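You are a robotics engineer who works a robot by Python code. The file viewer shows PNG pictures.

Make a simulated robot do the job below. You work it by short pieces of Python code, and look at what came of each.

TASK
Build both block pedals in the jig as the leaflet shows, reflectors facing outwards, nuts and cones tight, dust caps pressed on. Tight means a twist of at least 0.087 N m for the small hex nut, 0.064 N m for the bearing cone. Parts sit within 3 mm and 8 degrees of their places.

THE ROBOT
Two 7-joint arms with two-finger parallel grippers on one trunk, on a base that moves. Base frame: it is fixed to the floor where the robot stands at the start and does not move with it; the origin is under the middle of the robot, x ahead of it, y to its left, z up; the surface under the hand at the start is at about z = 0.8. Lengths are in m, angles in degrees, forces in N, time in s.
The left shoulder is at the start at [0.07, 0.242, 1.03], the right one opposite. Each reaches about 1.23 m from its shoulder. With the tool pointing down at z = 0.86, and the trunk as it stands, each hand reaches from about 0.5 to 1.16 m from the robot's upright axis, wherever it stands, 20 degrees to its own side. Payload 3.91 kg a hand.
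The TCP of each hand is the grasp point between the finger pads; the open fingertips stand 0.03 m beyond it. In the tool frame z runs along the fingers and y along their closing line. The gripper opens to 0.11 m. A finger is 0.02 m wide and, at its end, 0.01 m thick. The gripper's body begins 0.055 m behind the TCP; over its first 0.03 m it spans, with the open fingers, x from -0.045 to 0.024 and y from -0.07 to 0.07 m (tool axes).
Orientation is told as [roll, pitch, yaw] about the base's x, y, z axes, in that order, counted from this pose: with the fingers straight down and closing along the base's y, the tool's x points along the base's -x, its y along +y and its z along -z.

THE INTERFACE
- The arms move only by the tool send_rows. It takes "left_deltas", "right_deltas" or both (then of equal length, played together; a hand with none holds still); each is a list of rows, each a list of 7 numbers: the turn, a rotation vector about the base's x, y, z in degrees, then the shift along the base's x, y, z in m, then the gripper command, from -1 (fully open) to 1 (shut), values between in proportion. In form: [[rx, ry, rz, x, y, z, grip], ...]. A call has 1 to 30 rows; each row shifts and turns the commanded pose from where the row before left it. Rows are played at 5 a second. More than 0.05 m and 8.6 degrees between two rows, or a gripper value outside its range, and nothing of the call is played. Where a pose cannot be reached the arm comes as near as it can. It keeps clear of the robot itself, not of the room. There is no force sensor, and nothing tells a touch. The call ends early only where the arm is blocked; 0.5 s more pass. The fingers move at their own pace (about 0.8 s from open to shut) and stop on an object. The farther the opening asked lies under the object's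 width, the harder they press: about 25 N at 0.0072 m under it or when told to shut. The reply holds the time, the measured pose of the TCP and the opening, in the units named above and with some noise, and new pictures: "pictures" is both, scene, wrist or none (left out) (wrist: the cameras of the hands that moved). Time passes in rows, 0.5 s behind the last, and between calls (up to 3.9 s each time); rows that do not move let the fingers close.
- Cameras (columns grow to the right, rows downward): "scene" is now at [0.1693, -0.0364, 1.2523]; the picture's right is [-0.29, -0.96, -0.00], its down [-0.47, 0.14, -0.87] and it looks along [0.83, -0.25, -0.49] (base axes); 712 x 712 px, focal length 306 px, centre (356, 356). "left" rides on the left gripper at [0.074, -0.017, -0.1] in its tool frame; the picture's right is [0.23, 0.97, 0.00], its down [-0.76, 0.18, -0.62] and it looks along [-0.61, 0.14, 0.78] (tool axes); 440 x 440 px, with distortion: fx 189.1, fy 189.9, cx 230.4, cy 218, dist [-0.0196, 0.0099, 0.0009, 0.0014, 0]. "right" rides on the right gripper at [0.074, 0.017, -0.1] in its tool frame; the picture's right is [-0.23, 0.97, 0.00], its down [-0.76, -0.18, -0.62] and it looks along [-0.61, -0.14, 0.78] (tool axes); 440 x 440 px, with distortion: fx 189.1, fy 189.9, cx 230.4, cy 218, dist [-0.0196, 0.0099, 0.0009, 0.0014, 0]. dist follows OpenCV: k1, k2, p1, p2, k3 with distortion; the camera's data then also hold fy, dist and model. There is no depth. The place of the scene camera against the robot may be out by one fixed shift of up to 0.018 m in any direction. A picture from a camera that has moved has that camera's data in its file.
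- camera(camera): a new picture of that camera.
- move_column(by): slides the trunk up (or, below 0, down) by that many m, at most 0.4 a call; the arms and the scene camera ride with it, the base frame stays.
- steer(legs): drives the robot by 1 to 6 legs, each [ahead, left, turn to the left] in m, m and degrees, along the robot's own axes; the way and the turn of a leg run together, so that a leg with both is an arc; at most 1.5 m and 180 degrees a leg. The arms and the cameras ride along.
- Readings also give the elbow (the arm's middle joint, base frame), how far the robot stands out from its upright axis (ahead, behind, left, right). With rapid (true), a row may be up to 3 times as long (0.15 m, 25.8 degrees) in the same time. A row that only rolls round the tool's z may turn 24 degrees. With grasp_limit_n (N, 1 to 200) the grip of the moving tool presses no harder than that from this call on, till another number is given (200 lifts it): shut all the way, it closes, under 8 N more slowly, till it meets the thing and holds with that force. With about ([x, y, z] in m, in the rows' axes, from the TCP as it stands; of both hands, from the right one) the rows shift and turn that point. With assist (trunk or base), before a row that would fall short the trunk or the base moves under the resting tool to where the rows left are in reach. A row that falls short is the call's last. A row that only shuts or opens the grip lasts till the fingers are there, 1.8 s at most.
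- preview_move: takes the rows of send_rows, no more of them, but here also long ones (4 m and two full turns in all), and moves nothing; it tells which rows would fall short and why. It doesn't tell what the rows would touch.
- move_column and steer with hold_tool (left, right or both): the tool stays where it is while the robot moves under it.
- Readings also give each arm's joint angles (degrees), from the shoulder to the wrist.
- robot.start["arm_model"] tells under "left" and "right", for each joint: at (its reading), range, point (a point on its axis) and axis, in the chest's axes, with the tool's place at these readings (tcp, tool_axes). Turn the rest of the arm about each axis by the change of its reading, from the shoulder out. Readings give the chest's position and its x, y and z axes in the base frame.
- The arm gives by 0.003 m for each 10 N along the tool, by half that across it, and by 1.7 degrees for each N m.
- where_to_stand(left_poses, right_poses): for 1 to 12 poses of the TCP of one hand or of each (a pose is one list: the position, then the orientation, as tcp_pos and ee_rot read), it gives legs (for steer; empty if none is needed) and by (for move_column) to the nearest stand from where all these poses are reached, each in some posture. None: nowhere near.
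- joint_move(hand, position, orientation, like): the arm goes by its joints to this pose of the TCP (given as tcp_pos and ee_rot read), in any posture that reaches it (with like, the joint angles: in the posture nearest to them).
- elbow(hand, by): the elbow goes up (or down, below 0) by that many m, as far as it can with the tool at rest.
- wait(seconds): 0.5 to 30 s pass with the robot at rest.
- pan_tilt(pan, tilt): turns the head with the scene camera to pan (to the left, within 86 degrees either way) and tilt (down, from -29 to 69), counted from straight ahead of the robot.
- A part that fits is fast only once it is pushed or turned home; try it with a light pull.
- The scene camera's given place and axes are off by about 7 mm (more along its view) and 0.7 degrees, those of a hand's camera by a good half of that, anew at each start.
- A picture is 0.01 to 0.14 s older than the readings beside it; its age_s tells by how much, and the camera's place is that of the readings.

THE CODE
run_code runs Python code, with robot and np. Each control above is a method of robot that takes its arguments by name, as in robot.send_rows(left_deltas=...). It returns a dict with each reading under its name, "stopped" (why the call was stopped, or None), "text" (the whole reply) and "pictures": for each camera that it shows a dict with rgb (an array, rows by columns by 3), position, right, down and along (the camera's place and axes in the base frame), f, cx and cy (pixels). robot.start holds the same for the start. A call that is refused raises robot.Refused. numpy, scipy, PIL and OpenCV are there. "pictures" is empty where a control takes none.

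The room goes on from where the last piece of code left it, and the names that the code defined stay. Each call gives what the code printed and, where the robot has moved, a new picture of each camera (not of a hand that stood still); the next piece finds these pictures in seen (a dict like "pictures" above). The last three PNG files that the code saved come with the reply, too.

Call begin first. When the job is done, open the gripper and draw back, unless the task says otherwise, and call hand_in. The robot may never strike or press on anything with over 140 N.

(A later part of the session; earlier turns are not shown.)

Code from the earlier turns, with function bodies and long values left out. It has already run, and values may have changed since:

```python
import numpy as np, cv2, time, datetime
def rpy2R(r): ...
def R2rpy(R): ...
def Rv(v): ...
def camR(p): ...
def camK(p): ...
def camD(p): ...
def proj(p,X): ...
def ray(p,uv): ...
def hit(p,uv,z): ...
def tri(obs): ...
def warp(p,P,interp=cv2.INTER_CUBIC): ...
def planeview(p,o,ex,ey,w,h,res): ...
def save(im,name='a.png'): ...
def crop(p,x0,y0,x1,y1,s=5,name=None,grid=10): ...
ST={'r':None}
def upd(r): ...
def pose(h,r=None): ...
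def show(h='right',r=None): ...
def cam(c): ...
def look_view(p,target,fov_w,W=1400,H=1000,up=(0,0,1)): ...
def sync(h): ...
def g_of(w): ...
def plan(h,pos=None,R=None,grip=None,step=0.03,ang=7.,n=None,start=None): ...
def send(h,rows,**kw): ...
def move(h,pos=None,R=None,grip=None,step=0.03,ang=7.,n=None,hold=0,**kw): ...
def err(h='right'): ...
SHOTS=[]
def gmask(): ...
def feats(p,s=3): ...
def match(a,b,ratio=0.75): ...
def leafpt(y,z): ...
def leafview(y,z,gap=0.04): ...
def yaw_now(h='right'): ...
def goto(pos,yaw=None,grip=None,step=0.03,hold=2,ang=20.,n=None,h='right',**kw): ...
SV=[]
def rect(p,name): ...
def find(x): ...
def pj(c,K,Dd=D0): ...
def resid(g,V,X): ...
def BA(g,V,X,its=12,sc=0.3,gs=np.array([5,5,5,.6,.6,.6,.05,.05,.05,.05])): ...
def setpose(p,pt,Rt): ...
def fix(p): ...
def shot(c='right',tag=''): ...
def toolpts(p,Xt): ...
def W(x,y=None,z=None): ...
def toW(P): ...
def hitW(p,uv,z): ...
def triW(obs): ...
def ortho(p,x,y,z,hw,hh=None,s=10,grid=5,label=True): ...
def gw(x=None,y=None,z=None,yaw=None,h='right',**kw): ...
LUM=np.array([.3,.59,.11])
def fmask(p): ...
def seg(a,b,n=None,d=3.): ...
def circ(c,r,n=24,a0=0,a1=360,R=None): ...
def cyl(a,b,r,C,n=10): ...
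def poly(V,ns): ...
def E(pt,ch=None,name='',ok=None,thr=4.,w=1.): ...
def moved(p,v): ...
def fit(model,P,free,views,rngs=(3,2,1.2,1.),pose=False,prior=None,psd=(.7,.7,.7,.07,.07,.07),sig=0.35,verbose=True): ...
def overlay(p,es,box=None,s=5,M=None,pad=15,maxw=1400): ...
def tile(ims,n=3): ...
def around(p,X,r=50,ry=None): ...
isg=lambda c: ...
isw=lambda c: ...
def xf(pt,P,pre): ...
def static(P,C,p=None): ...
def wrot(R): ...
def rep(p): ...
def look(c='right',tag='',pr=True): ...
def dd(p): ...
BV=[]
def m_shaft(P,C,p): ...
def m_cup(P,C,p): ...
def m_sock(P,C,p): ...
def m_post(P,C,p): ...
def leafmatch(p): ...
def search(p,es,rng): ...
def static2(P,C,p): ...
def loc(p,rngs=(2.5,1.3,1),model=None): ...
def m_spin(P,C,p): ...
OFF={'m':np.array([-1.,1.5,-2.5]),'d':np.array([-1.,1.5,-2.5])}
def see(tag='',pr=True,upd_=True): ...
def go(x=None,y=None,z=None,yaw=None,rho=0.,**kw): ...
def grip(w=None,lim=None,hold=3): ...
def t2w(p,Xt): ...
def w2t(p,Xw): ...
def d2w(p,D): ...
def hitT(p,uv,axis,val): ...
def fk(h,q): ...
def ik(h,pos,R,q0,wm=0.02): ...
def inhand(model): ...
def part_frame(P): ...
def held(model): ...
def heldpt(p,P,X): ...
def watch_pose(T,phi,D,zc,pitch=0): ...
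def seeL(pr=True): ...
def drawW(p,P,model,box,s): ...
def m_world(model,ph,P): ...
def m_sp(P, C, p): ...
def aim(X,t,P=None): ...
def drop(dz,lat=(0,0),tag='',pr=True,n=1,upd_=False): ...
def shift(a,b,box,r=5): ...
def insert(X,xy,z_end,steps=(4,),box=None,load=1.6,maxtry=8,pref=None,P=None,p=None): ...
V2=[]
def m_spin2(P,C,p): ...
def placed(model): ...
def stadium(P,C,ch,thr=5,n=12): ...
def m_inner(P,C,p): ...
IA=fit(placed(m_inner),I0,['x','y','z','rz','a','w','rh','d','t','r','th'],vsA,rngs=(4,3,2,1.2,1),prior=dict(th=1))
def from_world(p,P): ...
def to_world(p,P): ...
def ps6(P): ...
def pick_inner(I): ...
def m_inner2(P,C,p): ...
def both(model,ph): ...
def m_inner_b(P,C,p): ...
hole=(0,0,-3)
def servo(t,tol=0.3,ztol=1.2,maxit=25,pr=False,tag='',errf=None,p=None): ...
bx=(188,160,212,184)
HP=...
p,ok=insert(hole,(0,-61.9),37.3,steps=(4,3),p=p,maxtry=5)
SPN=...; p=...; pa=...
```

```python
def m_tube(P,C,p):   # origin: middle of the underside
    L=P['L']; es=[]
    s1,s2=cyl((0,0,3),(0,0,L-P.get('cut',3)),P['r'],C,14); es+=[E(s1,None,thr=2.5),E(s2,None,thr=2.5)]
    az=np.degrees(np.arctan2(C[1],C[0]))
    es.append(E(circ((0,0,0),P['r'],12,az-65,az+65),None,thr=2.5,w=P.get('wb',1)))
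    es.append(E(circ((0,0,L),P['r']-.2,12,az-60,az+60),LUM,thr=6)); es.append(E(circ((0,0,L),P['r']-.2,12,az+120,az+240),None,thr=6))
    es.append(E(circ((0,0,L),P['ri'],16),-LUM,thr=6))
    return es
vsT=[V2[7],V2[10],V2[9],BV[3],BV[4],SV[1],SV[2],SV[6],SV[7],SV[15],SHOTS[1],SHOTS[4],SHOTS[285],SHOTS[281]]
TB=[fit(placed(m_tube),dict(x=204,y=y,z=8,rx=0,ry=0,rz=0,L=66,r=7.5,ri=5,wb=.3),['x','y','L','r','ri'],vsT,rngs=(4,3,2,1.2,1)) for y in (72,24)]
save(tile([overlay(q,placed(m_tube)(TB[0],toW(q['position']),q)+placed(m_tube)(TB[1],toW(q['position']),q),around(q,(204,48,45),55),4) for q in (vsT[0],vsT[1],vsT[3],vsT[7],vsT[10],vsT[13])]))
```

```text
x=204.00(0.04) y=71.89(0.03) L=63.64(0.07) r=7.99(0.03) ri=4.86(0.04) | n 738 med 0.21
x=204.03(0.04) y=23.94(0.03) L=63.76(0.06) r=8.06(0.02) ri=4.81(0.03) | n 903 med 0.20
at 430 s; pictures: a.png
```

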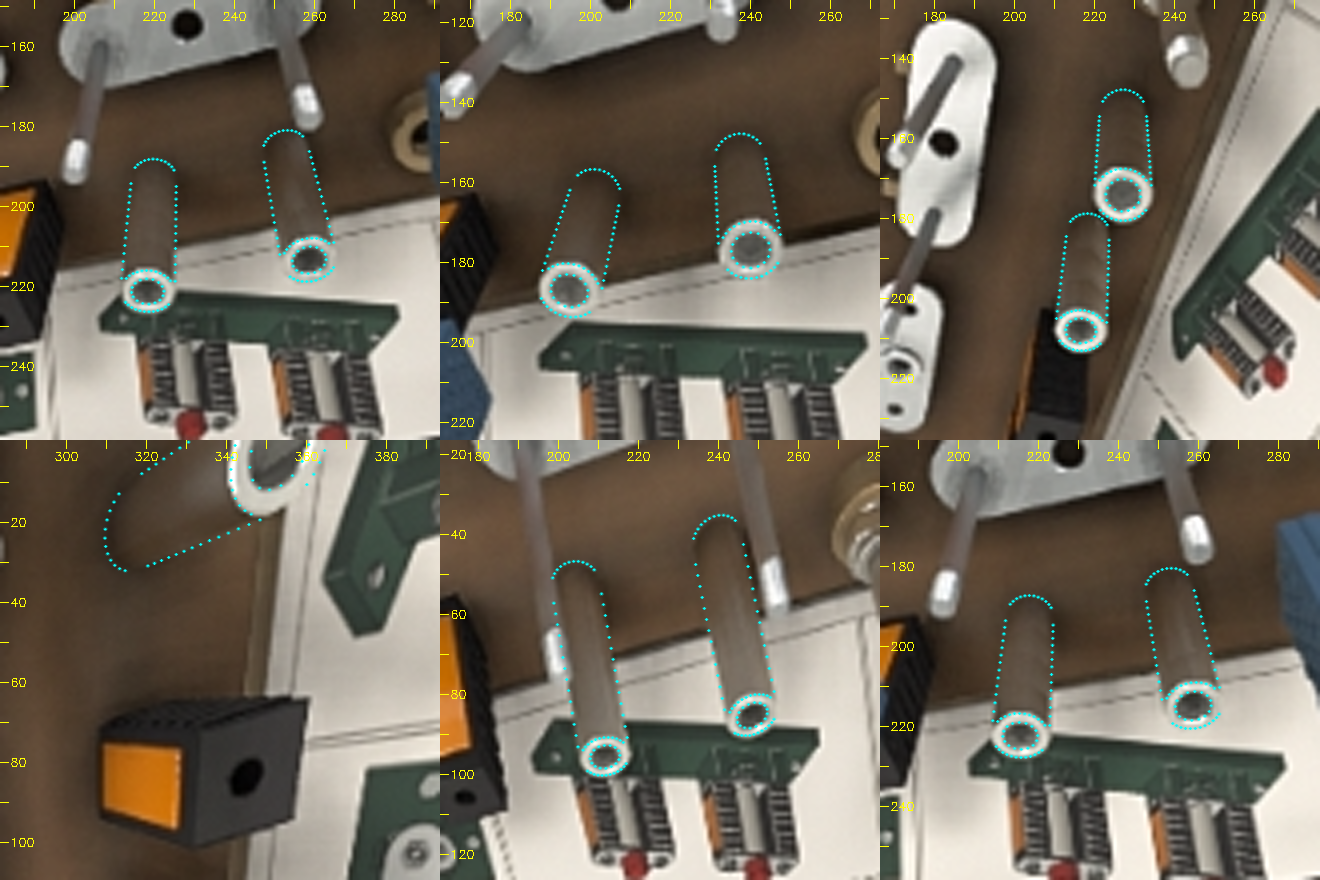

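```python
q=SHOTS[138]
print('finger outline (x=10):',hitT(q,[(257,175),(262,186),(264.3,194),(271.5,195),(278,218),(290,251)],0,10))
def pick_tube(I):
    go(z=175,hold=0); go(I['x'],I['y'],175,0,grip=g_of(0.027),hold=0); go(z=112,step=0.015); p=servo((I['x'],I['y']+.3,110),0.9,1.5)
    go(z=78,step=0.006); p=servo((I['x'],I['y']+.3,78),0.4,1.0)
    grip(None,15); p1=see(); H=from_world(p1,I); print('from pick',ps6(H))
    go(z=105,step=0.003); p2=see(); print(ST['r']['right_opening'])
    H['cut']=26; H['wb']=1
    save(tile([crop(p1,180,130,280,240,5),overlay(p2,held(m_tube)(H,None,p2),[180,130,280,240],5)]))
    return H
HP=pick_tube(TB[0])
```

```text
finger outline (x=10): [[ 10.      23.4601  27.2755]
 [ 10.      24.6507  11.2629]
 [ 10.      24.6404   1.73  ]
 [ 10.      28.4039  -0.8084]
 [ 10.      27.7699 -21.7286]
 [ 10.      28.1524 -42.9454]]
servo it 0 err [-0.41 -0.66  0.45] id325 cmd [205.69  71.02 111.64] tcp [204.41  72.86 109.55] d [-1.28  1.84 -2.09] rot [0.01 0.02 0.02] sd [0.17 0.16 0.13] n42 m0.13
servo it 15 err [-0.29 -0.32  0.73] id341 cmd [203.71  71.14  78.9 ] tcp [204.29  72.51  77.27] d [ 0.58  1.37 -1.63] rot [ 0.05  0.01 -0.01] sd [0.27 0.2  0.14] n26 m0.08
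opening 15.1
id342 cmd [203.71  71.14  78.9 ] tcp [203.62  72.63  77.57] d [-0.1   1.49 -1.33] rot [0.16 0.21 0.06] sd [0.27 0.2  0.14] n25 m0.09
from pick [  0.64  -0.93 -69.57  -0.16  -0.21  -0.06]
id343 cmd [203.71  71.14 106.29] tcp [202.92  70.83 105.42] d [-0.79 -0.31 -0.86] rot [0.13 0.23 0.08] sd [0.18 0.17 0.13] n40 m0.08
0.0151
at 448 s; pictures: scene, right, left, a.png
```

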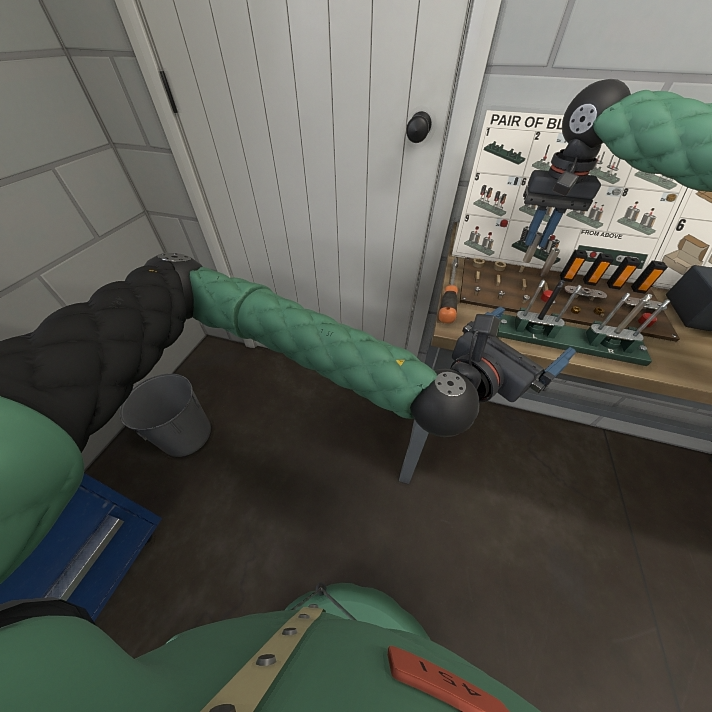

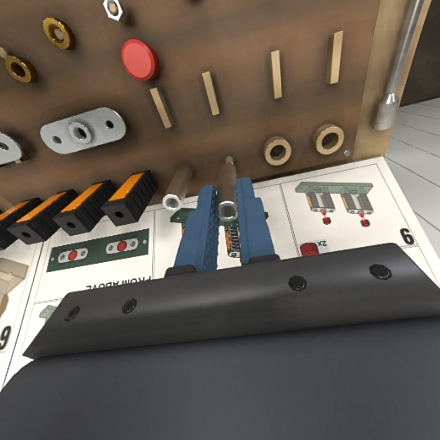

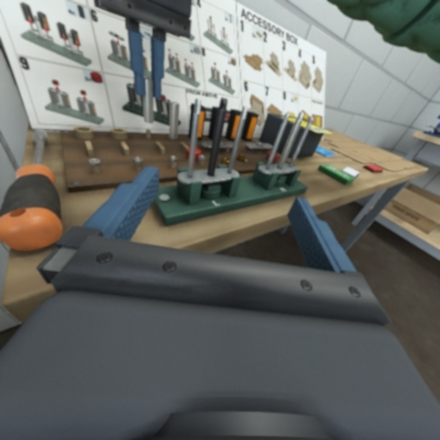

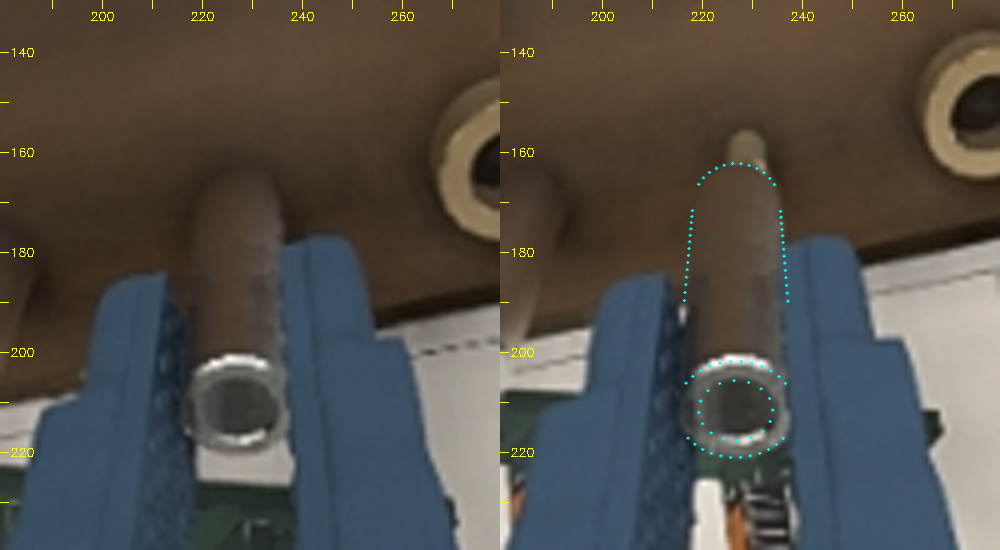

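```python
go(z=125,step=0.004,hold=0); go(z=215,step=0.015,hold=0); go(0,61.5,215,90); p=servo((0,0,0),1.0,1.5,errf=aim((0,0,0),(0.1,61.55,128))); pl=seeL()
HP=fit(both(m_tube,p),HP,['x','y','z','rx','ry'],[p,pl],rngs=(2,1.2,1),prior=dict(z=.3,rx=.4,ry=.7)); print(ps6(to_world(p,HP)))
save(np.hstack([crop(p,180,120,280,240,5),overlay(p,held(m_tube)(HP,None,p),[180,120,280,240],5),overlay(pl,placed(m_tube)(to_world(p,HP),toW(pl['position']),pl),[180,10,280,130],5)]))
```

```text
servo it 2 err [-0.7   0.24  0.98] id346 cmd [ -1.1   59.4  197.55] tcp [ -0.21  60.61 196.59] d [ 0.89  1.21 -0.96] rot [-0.07 -0.06 89.75] sd [0.14 0.19 0.18] n235 m0.12
L id347 cmd [-91.67 105.43  61.  ] tcp [-91.73 105.52  61.46] d [-0.07  0.09  0.46] rot [-45.55  89.85  99.73] sd [0.21 0.2  0.22] n272 m0.24
x=0.52(0.10) y=-0.56(0.10) z=-69.01(0.08) rx=-0.47(0.15) ry=-0.69(0.13) | n [63, 40] med 0.23
[  0.43  61.2  127.58   0.17  -1.01  89.69]
at 455 s; pictures: scene, right, a.png
```

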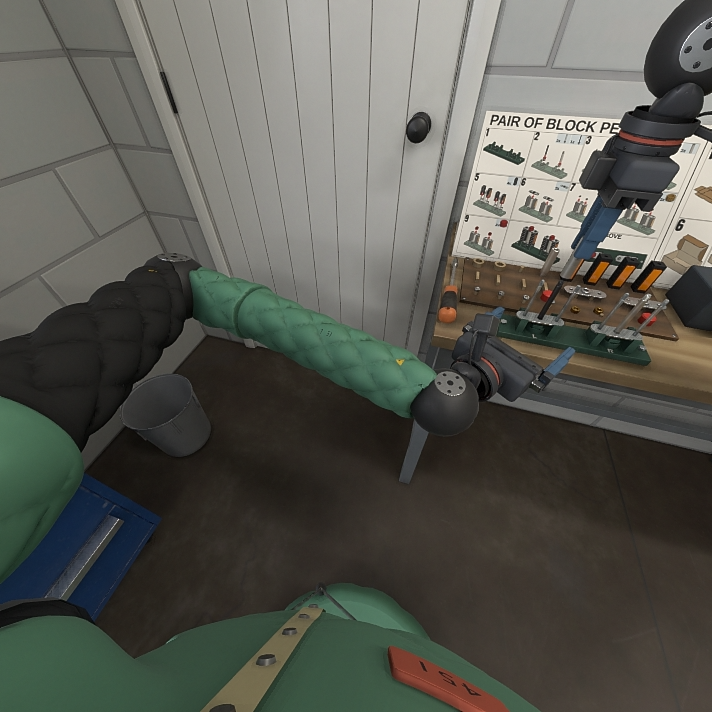

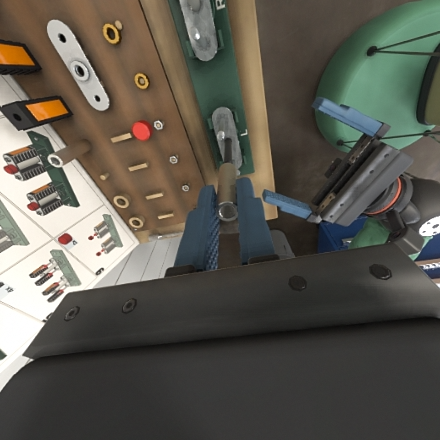

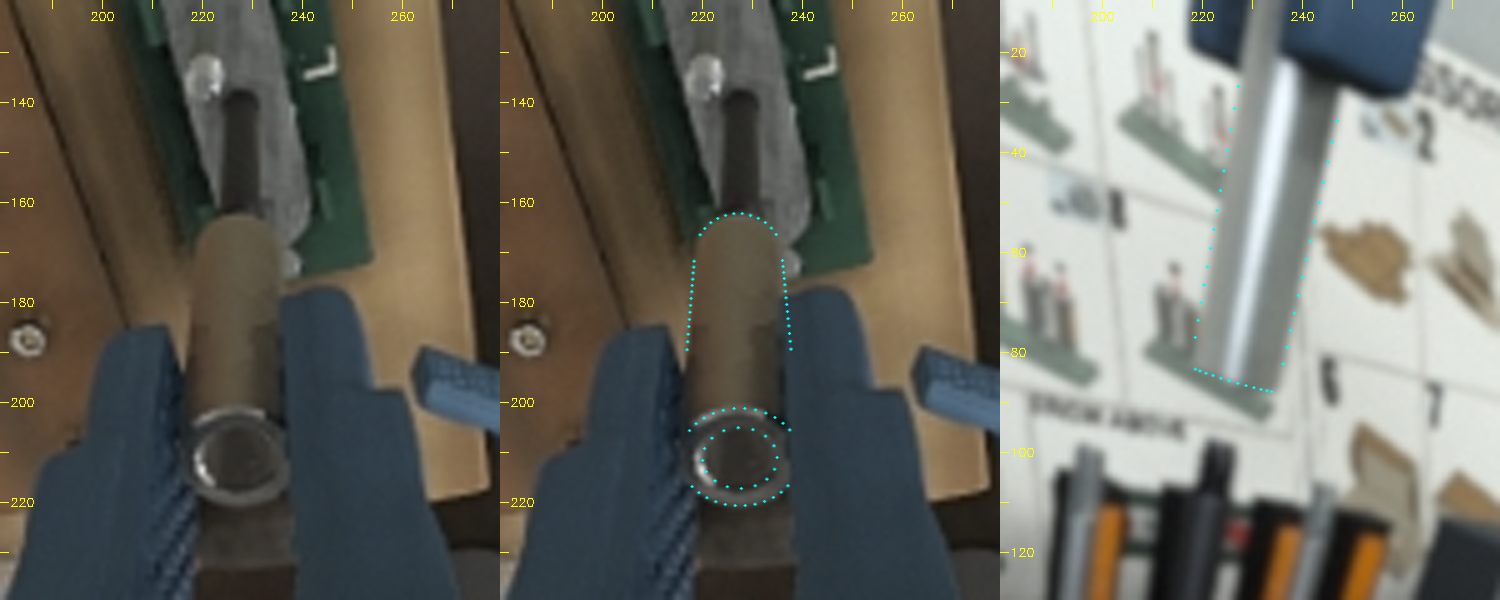

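```python
def seat(X,press=2.4,back=1.8):
    p=drop(press,pr=False); print('pressed',np.round(heldpt(p,HP,X),2),'lag %.2f'%(dd(p)[2]-OFF['m'][2])); p=drop(-back,pr=False); print('eased',np.round(heldpt(p,HP,X),2),'lag %.2f'%(dd(p)[2]-OFF['m'][2])); return p
o3=(0,0,0); tb=(219,198,236,212)
p=servo((0,0,0),0.4,1.0,errf=aim(o3,(0.1,61.55,120)),p=p)
p,ok=insert(o3,(0.1,61.6),100,steps=(5,4,3,4,4),box=tb,p=p)
if ok: p,ok=insert(o3,(0.1,61.7),40.6,steps=(8,),box=tb,p=p,load=2.2)
pl=seeL()
save(np.hstack([crop(p,180,120,280,240,5),crop(pl,165,80,265,200,5)]))
```

```text
servo it 1 err [-0.17 -0.36  0.53] id348 cmd [ -1.11  59.75 189.95] tcp [ -0.38  61.33 188.48] d [ 0.74  1.59 -1.47] rot [-0.07 -0.04 89.74] sd [0.14 0.18 0.18] n228 m0.12
   at [  0.27  61.91 119.47] lag -0.33 slip (array([0., 0.]), 1.0)
   at [  0.14  61.52 114.67] lag -0.12 slip (array([0., 0.]), 0.99)
   at [ -0.98  61.06 110.95] lag 0.15 slip (array([0., 0.]), 0.99)
   at [ -1.31  61.86 108.  ] lag 0.21 slip (array([0., 0.]), 0.99)
   at [ -1.43  61.64 104.28] lag 0.48 slip (array([0.125, 0.   ]), 0.98)
   at [  0.94  61.14 100.57] lag 0.78 slip (array([0.125, 0.   ]), 0.98)
   at [ 0.14 61.85 98.71] lag 0.21 slip (array([0.125, 0.   ]), 0.98)
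   at [ 0.14 61.85 98.71] lag 0.21 slip (array([0., 0.]), 1.0)
   at [-0.13 62.49 90.74] lag 0.24 slip (array([0., 0.]), 0.99)
   at [ 0.7  61.68 82.48] lag -0.01 slip (array([0., 0.]), 1.0)
   at [ 0.81 60.22 74.75] lag 0.26 slip (array([0.125, 0.   ]), 0.99)
   at [ 0.07 60.53 67.27] lag 0.77 slip (array([0., 0.]), 0.94)
   at [ 0.14 62.42 59.47] lag 0.98 slip (array([0., 0.]), 0.85)
   at [ 0.26 61.27 51.09] lag 0.59 slip (array([ 0.125, -0.125]), 0.74)
   at [ 0.16 61.26 43.51] lag 1.01 slip (array([ 0.125, -0.125]), 0.73)
   at [-0.28 61.93 40.7 ] lag 1.81 slip (array([ 0.   , -0.125]), 0.71)
   at [-0.38 61.81 40.06] lag 2.47 slip (array([ 0.125, -0.25 ]), 0.7)
L id364 cmd [-91.67 105.43  61.  ] tcp [-91.9  105.78  61.46] d [-0.23  0.35  0.46] rot [-62.24  89.88  83.02] sd [0.22 0.23 0.23] n257 m0.30
at 465 s; pictures: scene, right, left, a.png
```

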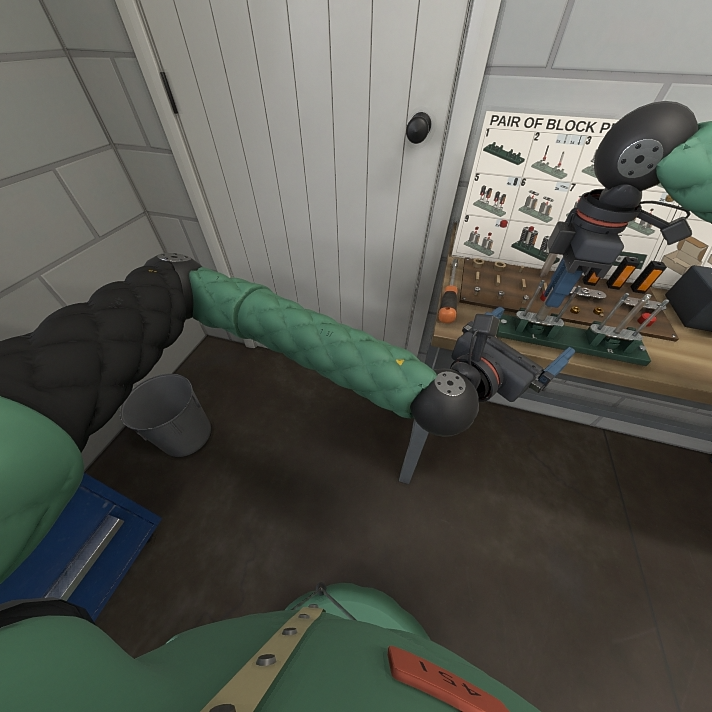

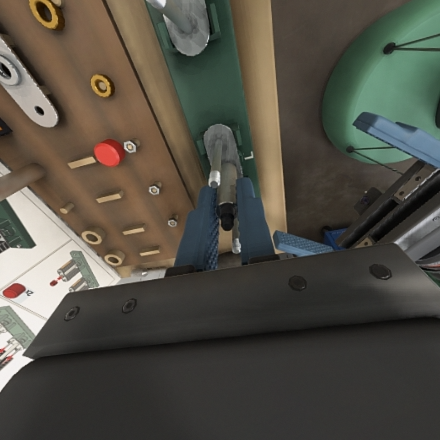

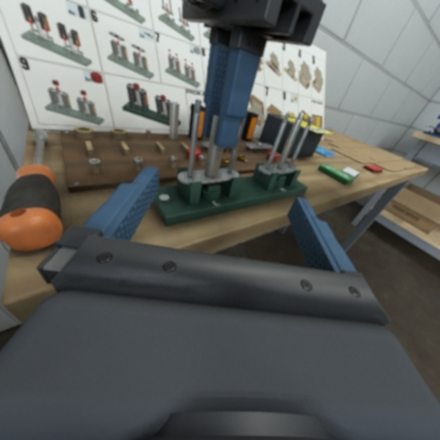

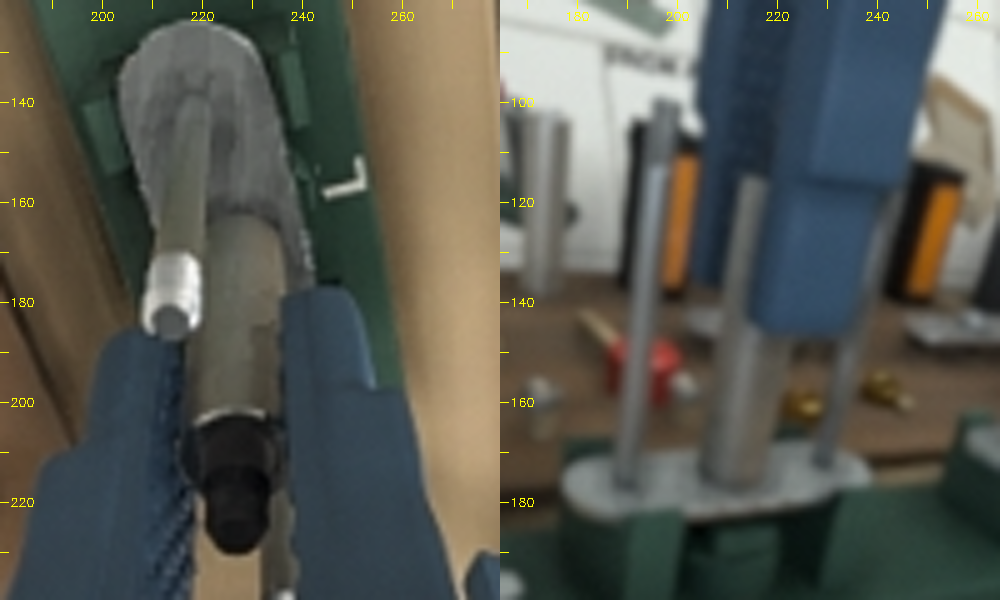

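```python
p=drop(-1.6); grip(27); go(z=175,step=0.012,hold=0)
HP=pick_tube(TB[1])
go(z=125,step=0.004,hold=0); go(z=215,step=0.015,hold=0); go(0,-62,215,90); p=servo((0,0,0),1.0,1.5,errf=aim((0,0,0),(0,-62.05,128))); pl=seeL()
HP=fit(both(m_tube,p),HP,['x','y','z','rx','ry'],[p,pl],rngs=(2,1.2,1),prior=dict(z=.3,rx=.4,ry=.7)); print(ps6(to_world(p,HP)))
save(np.hstack([crop(p,180,120,280,240,5),overlay(p,held(m_tube)(HP,None,p),[180,120,280,240],5),overlay(pl,placed(m_tube)(to_world(p,HP),toW(pl['position']),pl),[260,30,360,150],5)]),'b.png')
```

```text
id365 cmd [ -0.37  60.67 109.34] tcp [ -0.98  60.88 109.18] d [-0.61  0.22 -0.16] rot [-0.04 -0.16 89.79] sd [0.09 0.16 0.16] n163 m0.08
opening 27.1
servo it 2 err [0.23 0.62 0.17] id368 cmd [204.72  23.51 112.34] tcp [203.79  23.62 109.83] d [-0.93  0.11 -2.51] rot [ 0.06 -0.06  0.02] sd [0.16 0.22 0.12] n32 m0.10
servo it 10 err [-0.24  0.25 -0.  ] id379 cmd [204.9   23.31  80.44] tcp [204.27  23.99  78.  ] d [-0.63  0.68 -2.44] rot [ 0.04 -0.09  0.03] sd [0.21 0.21 0.18] n10 m0.13
opening 15.2
id380 cmd [204.9   23.31  80.44] tcp [204.7   24.28  78.18] d [-0.2   0.97 -2.26] rot [ 0.23  0.02 -0.04] sd [0.2  0.17 0.15] n12 m0.08
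from pick [ -0.65  -0.63 -70.18  -0.23  -0.02   0.04]
id381 cmd [204.9   23.31 107.24] tcp [203.54  23.52 105.62] d [-1.37  0.21 -1.62] rot [ 0.23  0.02 -0.03] sd [0.18 0.19 0.11] n31 m0.07
0.0152
servo it 1 err [-0.27  0.48  0.04] id383 cmd [  0.63 -61.52 200.34] tcp [ -0.39 -62.13 198.14] d [-1.02 -0.61 -2.2 ] rot [-0.02 -0.21 89.9 ] sd [0.16 0.17 0.2 ] n296 m0.10
L id384 cmd [-91.67 105.43  61.  ] tcp [-91.46 105.73  61.45] d [0.2  0.3  0.45] rot [-40.61  89.84 104.61] sd [0.21 0.2  0.22] n291 m0.24
x=0.21(0.14) y=-0.36(0.10) z=-70.04(0.11) rx=-0.19(0.16) ry=-0.72(0.16) | n [58, 38] med 0.25
[ -0.   -61.67 128.1    0.56  -0.9   89.94]
at 492 s; pictures: scene, right, left, a.png, b.png
```

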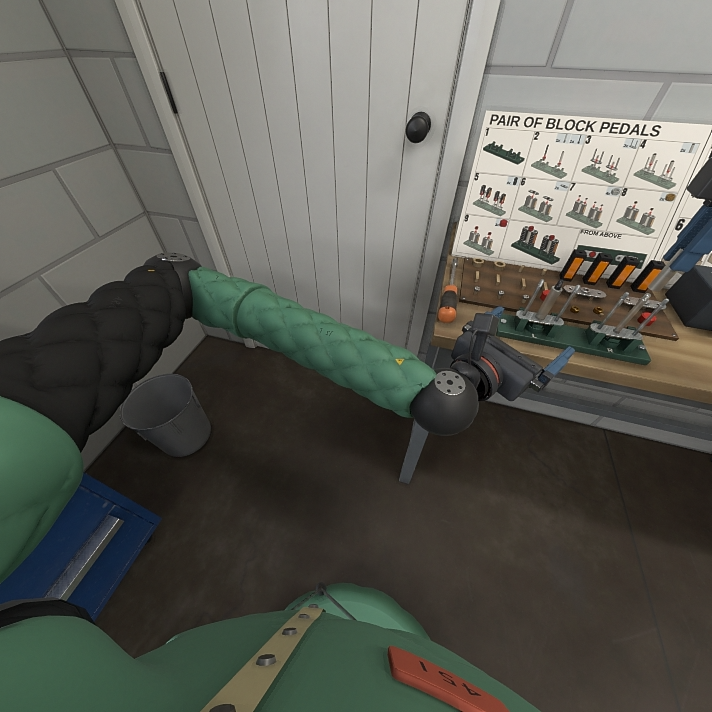

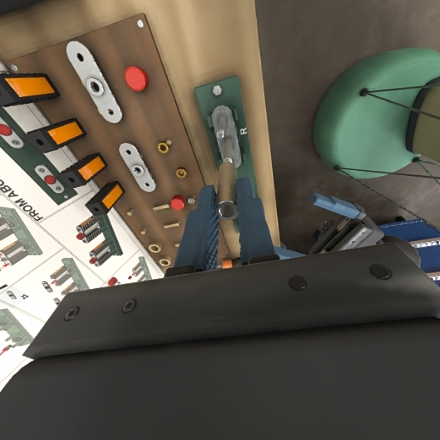

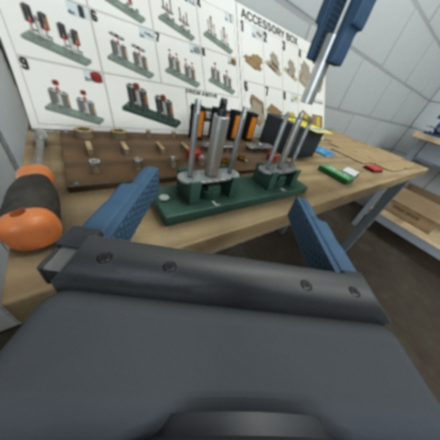

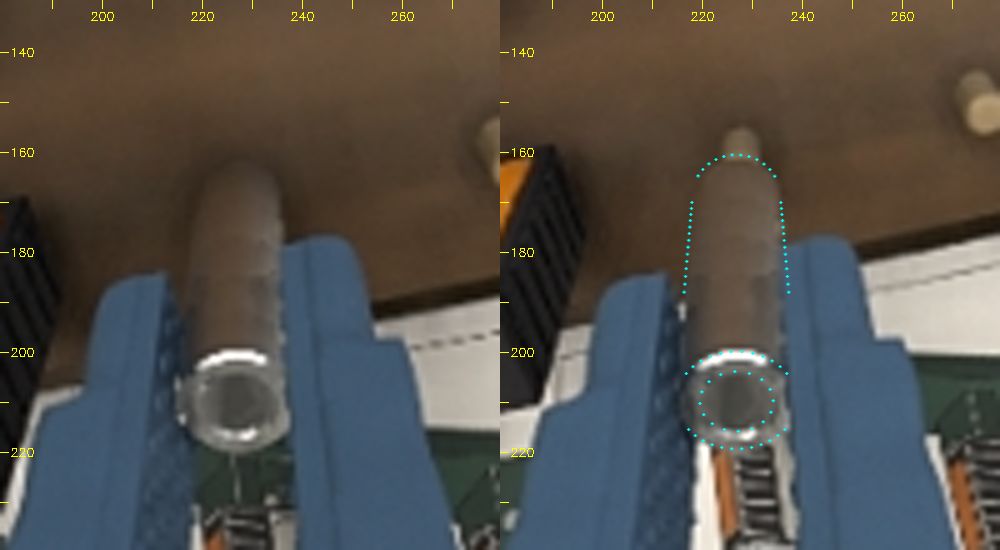

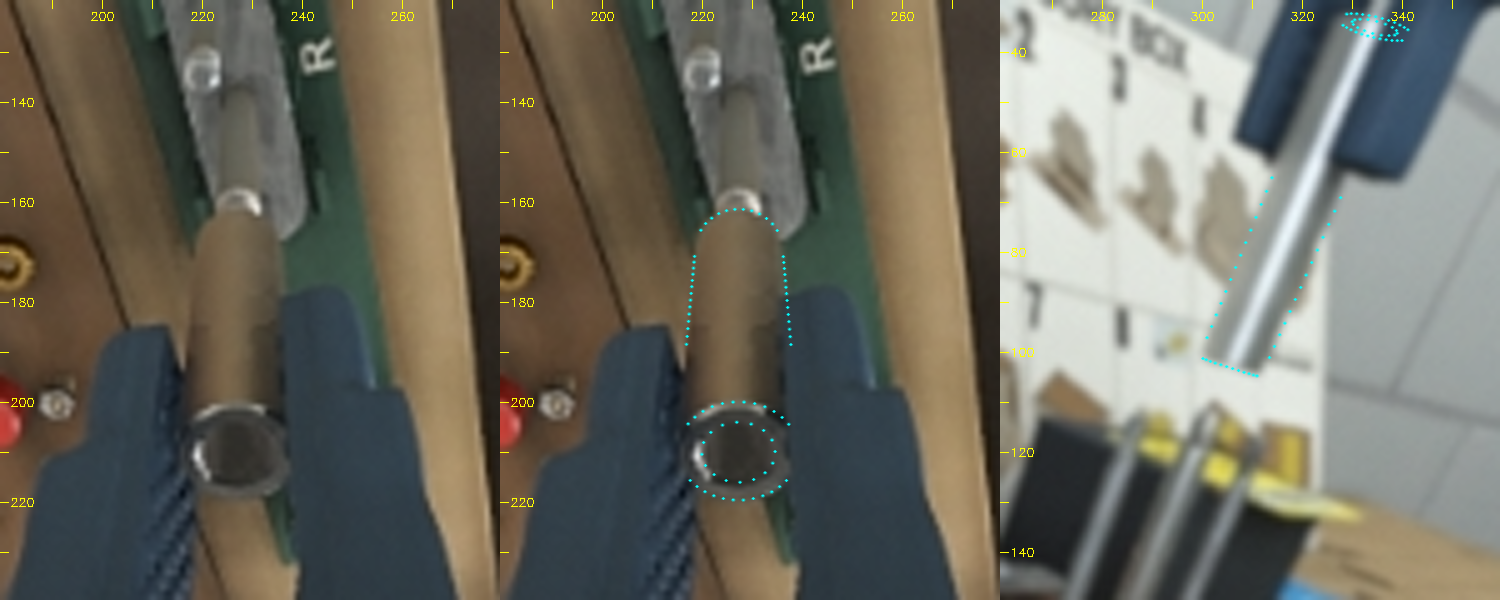

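```python
p=servo((0,0,0),0.4,1.0,errf=aim(o3,(0,-62.05,120)),p=p)
p,ok=insert(o3,(0,-62.05),100,steps=(5,4,3,4,4),box=tb,p=p)
if ok: p,ok=insert(o3,(0,-62),40.6,steps=(8,),box=tb,p=p,load=2.2)
if ok:
    p=seat(o3,1.5,1.5); grip(27); go(z=175,step=0.012); pa=see()
    go(130,-60,175,0,grip=g_of(0.08),hold=0)
    V4=[]
    for a in [(130,-60,140,0),(200,-50,135,0),(250,-70,150,0),(200,-130,140,0),(130,-140,140,0),(170,-90,140,-60),(170,-90,140,60)]:
        go(*a); V4.append(see())
    save(tile([crop(q,*around(q,(205,-95,45),110,75),3) for q in V4[:6]],2))
```

```text
servo it 2 err [ 0.14 -0.02  0.4 ] id386 cmd [  0.79 -62.28 190.96] tcp [ -0.56 -62.48 189.64] d [-1.35 -0.2  -1.32] rot [-0.05 -0.19 89.89] sd [0.15 0.17 0.19] n302 m0.11
   at [ -0.14 -62.03 119.6 ] lag 0.25 slip (array([0.125, 0.   ]), 1.0)
   at [ -0.06 -62.34 114.79] lag 0.44 slip (array([0.125, 0.   ]), 0.99)
   at [  0.1  -61.89 111.73] lag 1.38 slip (array([0.125, 0.   ]), 0.99)
   at [  0.75 -61.75 107.87] lag 0.53 slip (array([0.125, 0.   ]), 0.99)
   at [ -0.29 -62.38 103.86] lag 0.51 slip (array([0.125, 0.   ]), 0.99)
   at [  0.64 -62.41  99.87] lag 0.52 slip (array([0.125, 0.   ]), 0.99)
   at [  0.64 -62.41  99.87] lag 0.52 slip (array([0.125, 0.   ]), 1.0)
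   at [  0.32 -61.05  91.85] lag 0.50 slip (array([0., 0.]), 0.98)
   at [ -0.61 -60.78  83.81] lag 0.46 slip (array([0.125, 0.   ]), 0.82)
   at [ -0.37 -62.23  76.79] lag 1.44 slip (array([0.125, 0.   ]), 0.81)
   at [ -0.55 -62.26  67.75] lag 0.40 slip (array([0.125, 0.   ]), 0.81)
   at [  0.32 -62.09  60.04] lag 0.69 slip (array([0.25, 0.  ]), 0.8)
   at [  0.21 -62.53  51.26] lag -0.09 slip (array([0.375, 0.   ]), 0.68)
   at [ -0.52 -61.64  44.  ] lag 0.65 slip (array([ 0.375, -0.125]), 0.61)
   at [ -0.06 -62.29  40.54] lag 1.29 slip (array([ 0.5  , -0.125]), 0.57)
pressed [ -0.23 -62.38  39.47] lag 1.72
eased [  0.7  -62.26  40.53] lag 1.28
opening 27.2
id402 cmd [  0.89 -62.71 176.57] tcp [ -1.61 -64.02 176.64] d [-2.5  -1.31  0.07] rot [ 0.09 -0.3  89.9 ] sd [0.13 0.16 0.18] n298 m0.10
id403 cmd [131.75 -59.36 140.92] tcp [132.25 -58.85 140.82] d [ 0.5   0.51 -0.1 ] rot [ 0.2   0.23 -0.26] sd [0.15 0.16 0.16] n121 m0.12
id404 cmd [200.85 -49.82 135.59] tcp [201.25 -49.35 133.62] d [ 0.41  0.48 -1.96] rot [ 0.22  0.25 -0.23] sd [0.16 0.13 0.09] n62 m0.09
id405 cmd [250.34 -70.08 151.14] tcp [251.25 -71.75 150.05] d [ 0.91 -1.67 -1.09] rot [ 0.22  0.26 -0.29] sd [0.1  0.1  0.09] n62 m0.06
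id406 cmd [ 199.84 -129.38  141.12] tcp [ 200.53 -129.09  141.33] d [0.68 0.29 0.21] rot [ 0.14  0.18 -0.28] sd [0.21 0.16 0.2 ] n41 m0.06
id407 cmd [ 129.63 -139.75  140.59] tcp [ 130.11 -139.82  139.34] d [ 0.48 -0.07 -1.25] rot [ 0.11  0.19 -0.27] sd [0.16 0.17 0.22] n88 m0.12
id408 cmd [169.59 -89.82 140.85] tcp [168.93 -89.25 139.46] d [-0.65  0.56 -1.39] rot [ -0.01  -0.07 -60.12] sd [0.15 0.1  0.09] n155 m0.12
id409 cmd [170.01 -90.12 141.07] tcp [169.54 -89.76 139.5 ] d [-0.47  0.36 -1.57] rot [ 0.1   0.07 60.11] sd [0.16 0.11 0.09] n117 m0.14
at 520 s; pictures: scene, right, left, a.png
```

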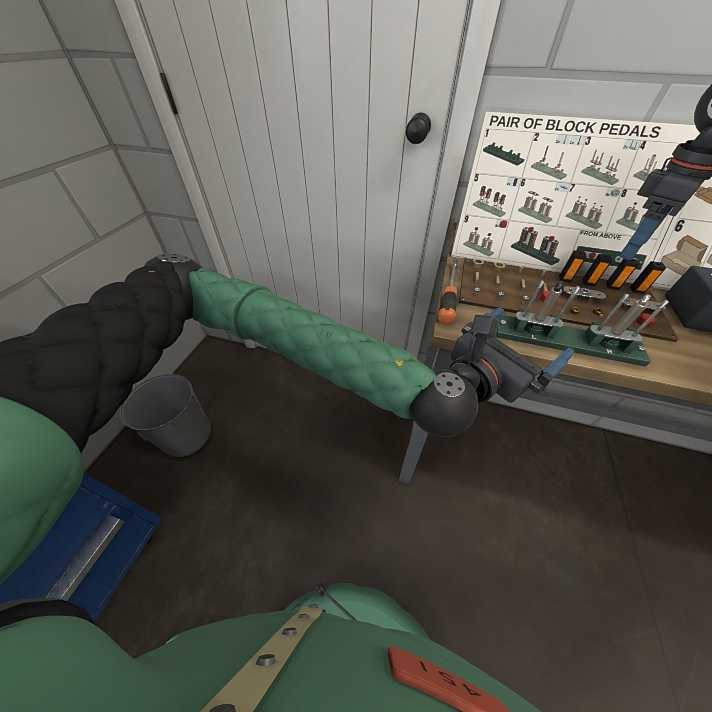

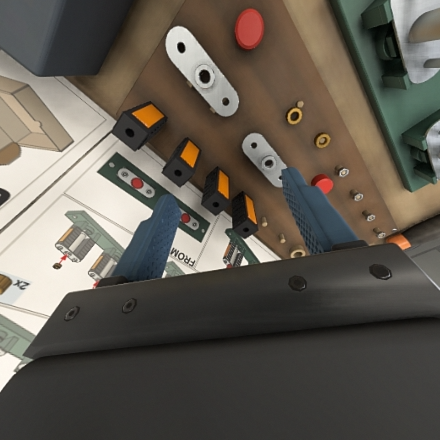

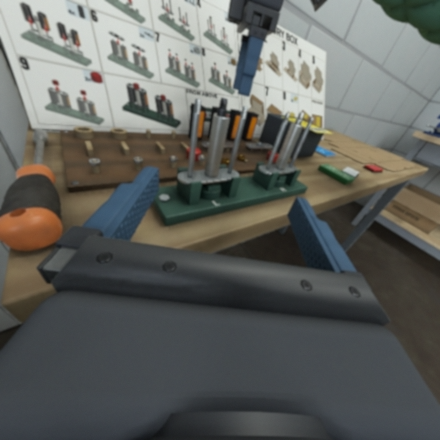

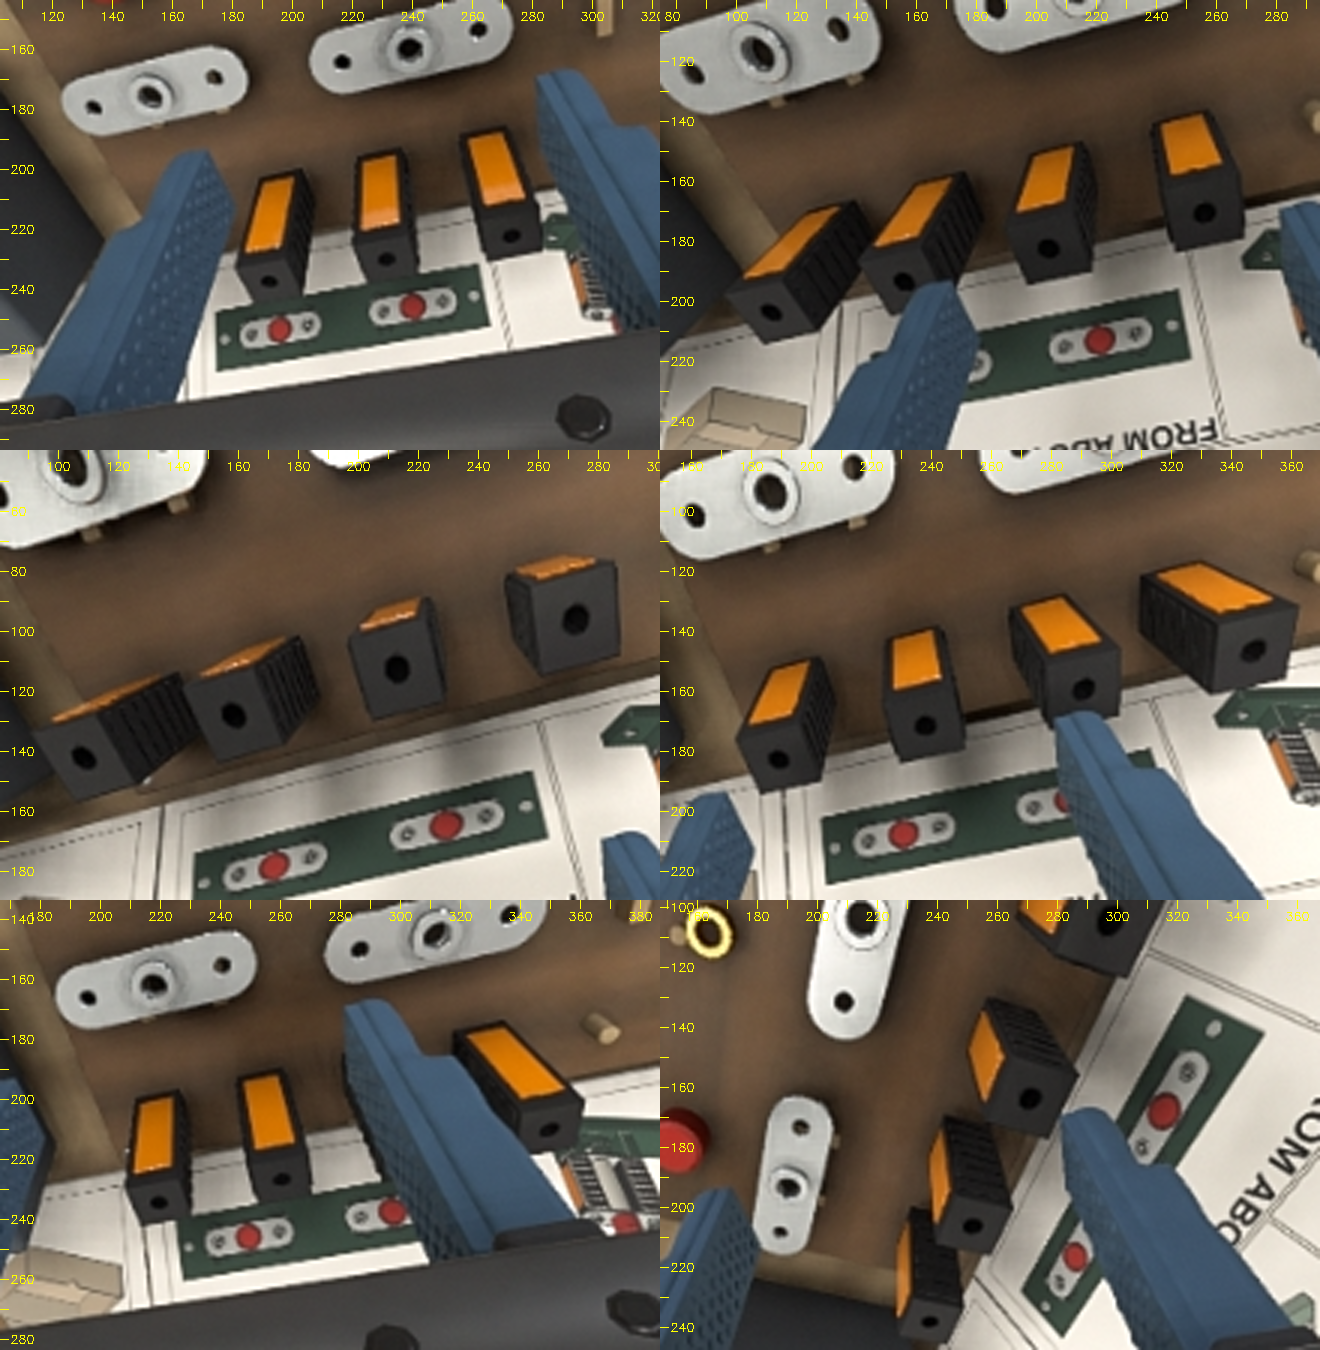

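```python
ORG=np.array([1.,0.2,-1.0])
def m_block(P,C,p):
    L,xf_,xb,w=P['L'],P['xf'],P['xb'],P['w']; es=[]
    es.append(E(circ((0,0,L),P['rh'],14),-LUM,thr=2.5))
    if C[0]<xb: es.append(E(seg((xb,-w+1.5,L),(xb,w-1.5,L),10),-LUM,thr=4))
    if C[1]<w-3: es.append(E(seg((xb-1.5,w,L),(-xf_+1.5,w,L),10),-LUM,thr=4,w=P.get('ws',1)))
    if C[1]>-w+3: es.append(E(seg((-xf_+1.5,-w,L),(xb-1.5,-w,L),10),-LUM,thr=4,w=P.get('ws',1)))
    if C[0]<-xf_-25:
        xr,wr,z0,z1=P['xr'],P['wr'],P['z0'],P['z1']
        es.append(E(poly([(-xr,wr,z0),(-xr,-wr,z0),(-xr,-wr,z1),(-xr,wr,z1)],[8,14,8,14]),ORG,thr=15,w=np.r_[[1]*22,[.2]*8,[1]*14]))
        es.append(E(seg((-xf_,w-1.5,0),(-xf_,-w+1.5,0),10),-LUM,thr=3))
    return es
B0=dict(x=204,y=-24,z=8,rx=0,ry=0,rz=0,L=64,xf=11,xb=11,w=10,rh=3.4,xr=12,wr=7.5,z0=6,z1=58)
vsK=V4+[SV[3],SV[4],SV[6],SV[11],SV[12],SHOTS[1],SHOTS[3]]
BK=[]
for y in (-24,-72,-120,-168):
    BK.append(fit(placed(m_block),{**B0,'y':y},['x','y','rz','L','xf','xb','w','rh','xr','wr','z0','z1'],vsK,rngs=(3,2,1.2,1)))
save(tile([overlay(q,sum([placed(m_block)(B,toW(q['position']),q) for B in BK],[]),around(q,(205,-95,45),110,60),3) for q in V4[:4]],2))
```

```text
Traceback (most recent call last):
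  File "code67", line 18, in <module>
    BK.append(fit(placed(m_block),{**B0,'y':y},['x','y','rz','L','xf','xb','w','rh','xr','wr','z0','z1'],vsK,rngs=(3,2,1.2,1)))
              ~~~^^^^^^^^^^^^^^^^^^^^^^^^^^^^^^^^^^^^^^^^^^^^^^^^^^^^^^^^^^^^^^^^^^^^^^^^^^^^^^^^^^^^^^^^^^^^^^^^^^^^^^^^^^^^^
IndexError: boolean index did not match indexed array along axis 0; size of axis is 98 but size of corresponding boolean axis is 88
at 520 s; pictures: none, as the robot has not moved
```

```python
def m_block(P,C,p):
    L,xf_,xb,w=P['L'],P['xf'],P['xb'],P['w']; es=[]; ws=P.get('ws',1)
    es.append(E(circ((0,0,L),P['rh'],14),-LUM,thr=2.5))
    es.append(E(seg((xb,-w+1.5,L),(xb,w-1.5,L),10),-LUM,thr=4,w=1.*(C[0]<xb)))
    es.append(E(seg((xb-1.5,w,L),(-xf_+1.5,w,L),10),-LUM,thr=4,w=ws*(C[1]<w-3)))
    es.append(E(seg((-xf_+1.5,-w,L),(xb-1.5,-w,L),10),-LUM,thr=4,w=ws*(C[1]>-w+3)))
    f=1.*(C[0]<-xf_-25); xr,wr,z0,z1=P['xr'],P['wr'],P['z0'],P['z1']
    es.append(E(poly([(-xr,wr,z0),(-xr,-wr,z0),(-xr,-wr,z1),(-xr,wr,z1)],[8,14,8,14]),ORG,thr=15,w=f*np.r_[[1]*22,[.2]*8,[1]*14]))
    es.append(E(seg((-xf_,w-1.5,0),(-xf_,-w+1.5,0),10),-LUM,thr=3,w=f))
    return es
BK=[]
for y in (-24,-72,-120,-168):
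    BK.append(fit(placed(m_block),{**B0,'y':y},['x','y','rz','L','xf','xb','w','rh','xr','wr','z0','z1'],vsK,rngs=(3,2,1.2,1)))
save(tile([overlay(q,sum([placed(m_block)(B,toW(q['position']),q) for B in BK],[]),around(q,(205,-95,45),110,60),3) for q in V4[:4]],2))
```

```text
x=204.29(0.06) y=-24.05(0.03) rz=0.27(0.16) L=63.88(0.09) xf=10.01(0.09) xb=10.91(0.06) w=11.20(0.05) rh=3.27(0.03) xr=10.93(0.08) wr=7.56(0.02) z0=7.95(0.14) z1=57.09(0.21) | n 976 med 0.13
x=204.15(0.07) y=-72.11(0.03) rz=-0.23(0.15) L=64.11(0.10) xf=10.03(0.09) xb=10.92(0.06) w=11.06(0.06) rh=3.24(0.03) xr=10.86(0.08) wr=7.62(0.03) z0=8.07(0.14) z1=57.24(0.22) | n 960 med 0.12
x=204.17(0.07) y=-120.07(0.03) rz=-0.32(0.17) L=63.98(0.09) xf=9.92(0.09) xb=10.93(0.07) w=11.24(0.06) rh=3.20(0.03) xr=10.93(0.08) wr=7.57(0.03) z0=8.09(0.14) z1=57.05(0.17) | n 963 med 0.12
x=204.04(0.06) y=-168.09(0.04) rz=-0.41(0.21) L=64.14(0.08) xf=9.89(0.09) xb=10.90(0.06) w=10.72(0.07) rh=3.25(0.03) xr=10.81(0.08) wr=7.56(0.03) z0=7.94(0.15) z1=57.10(0.19) | n 818 med 0.12
at 520 s; pictures: a.png
```

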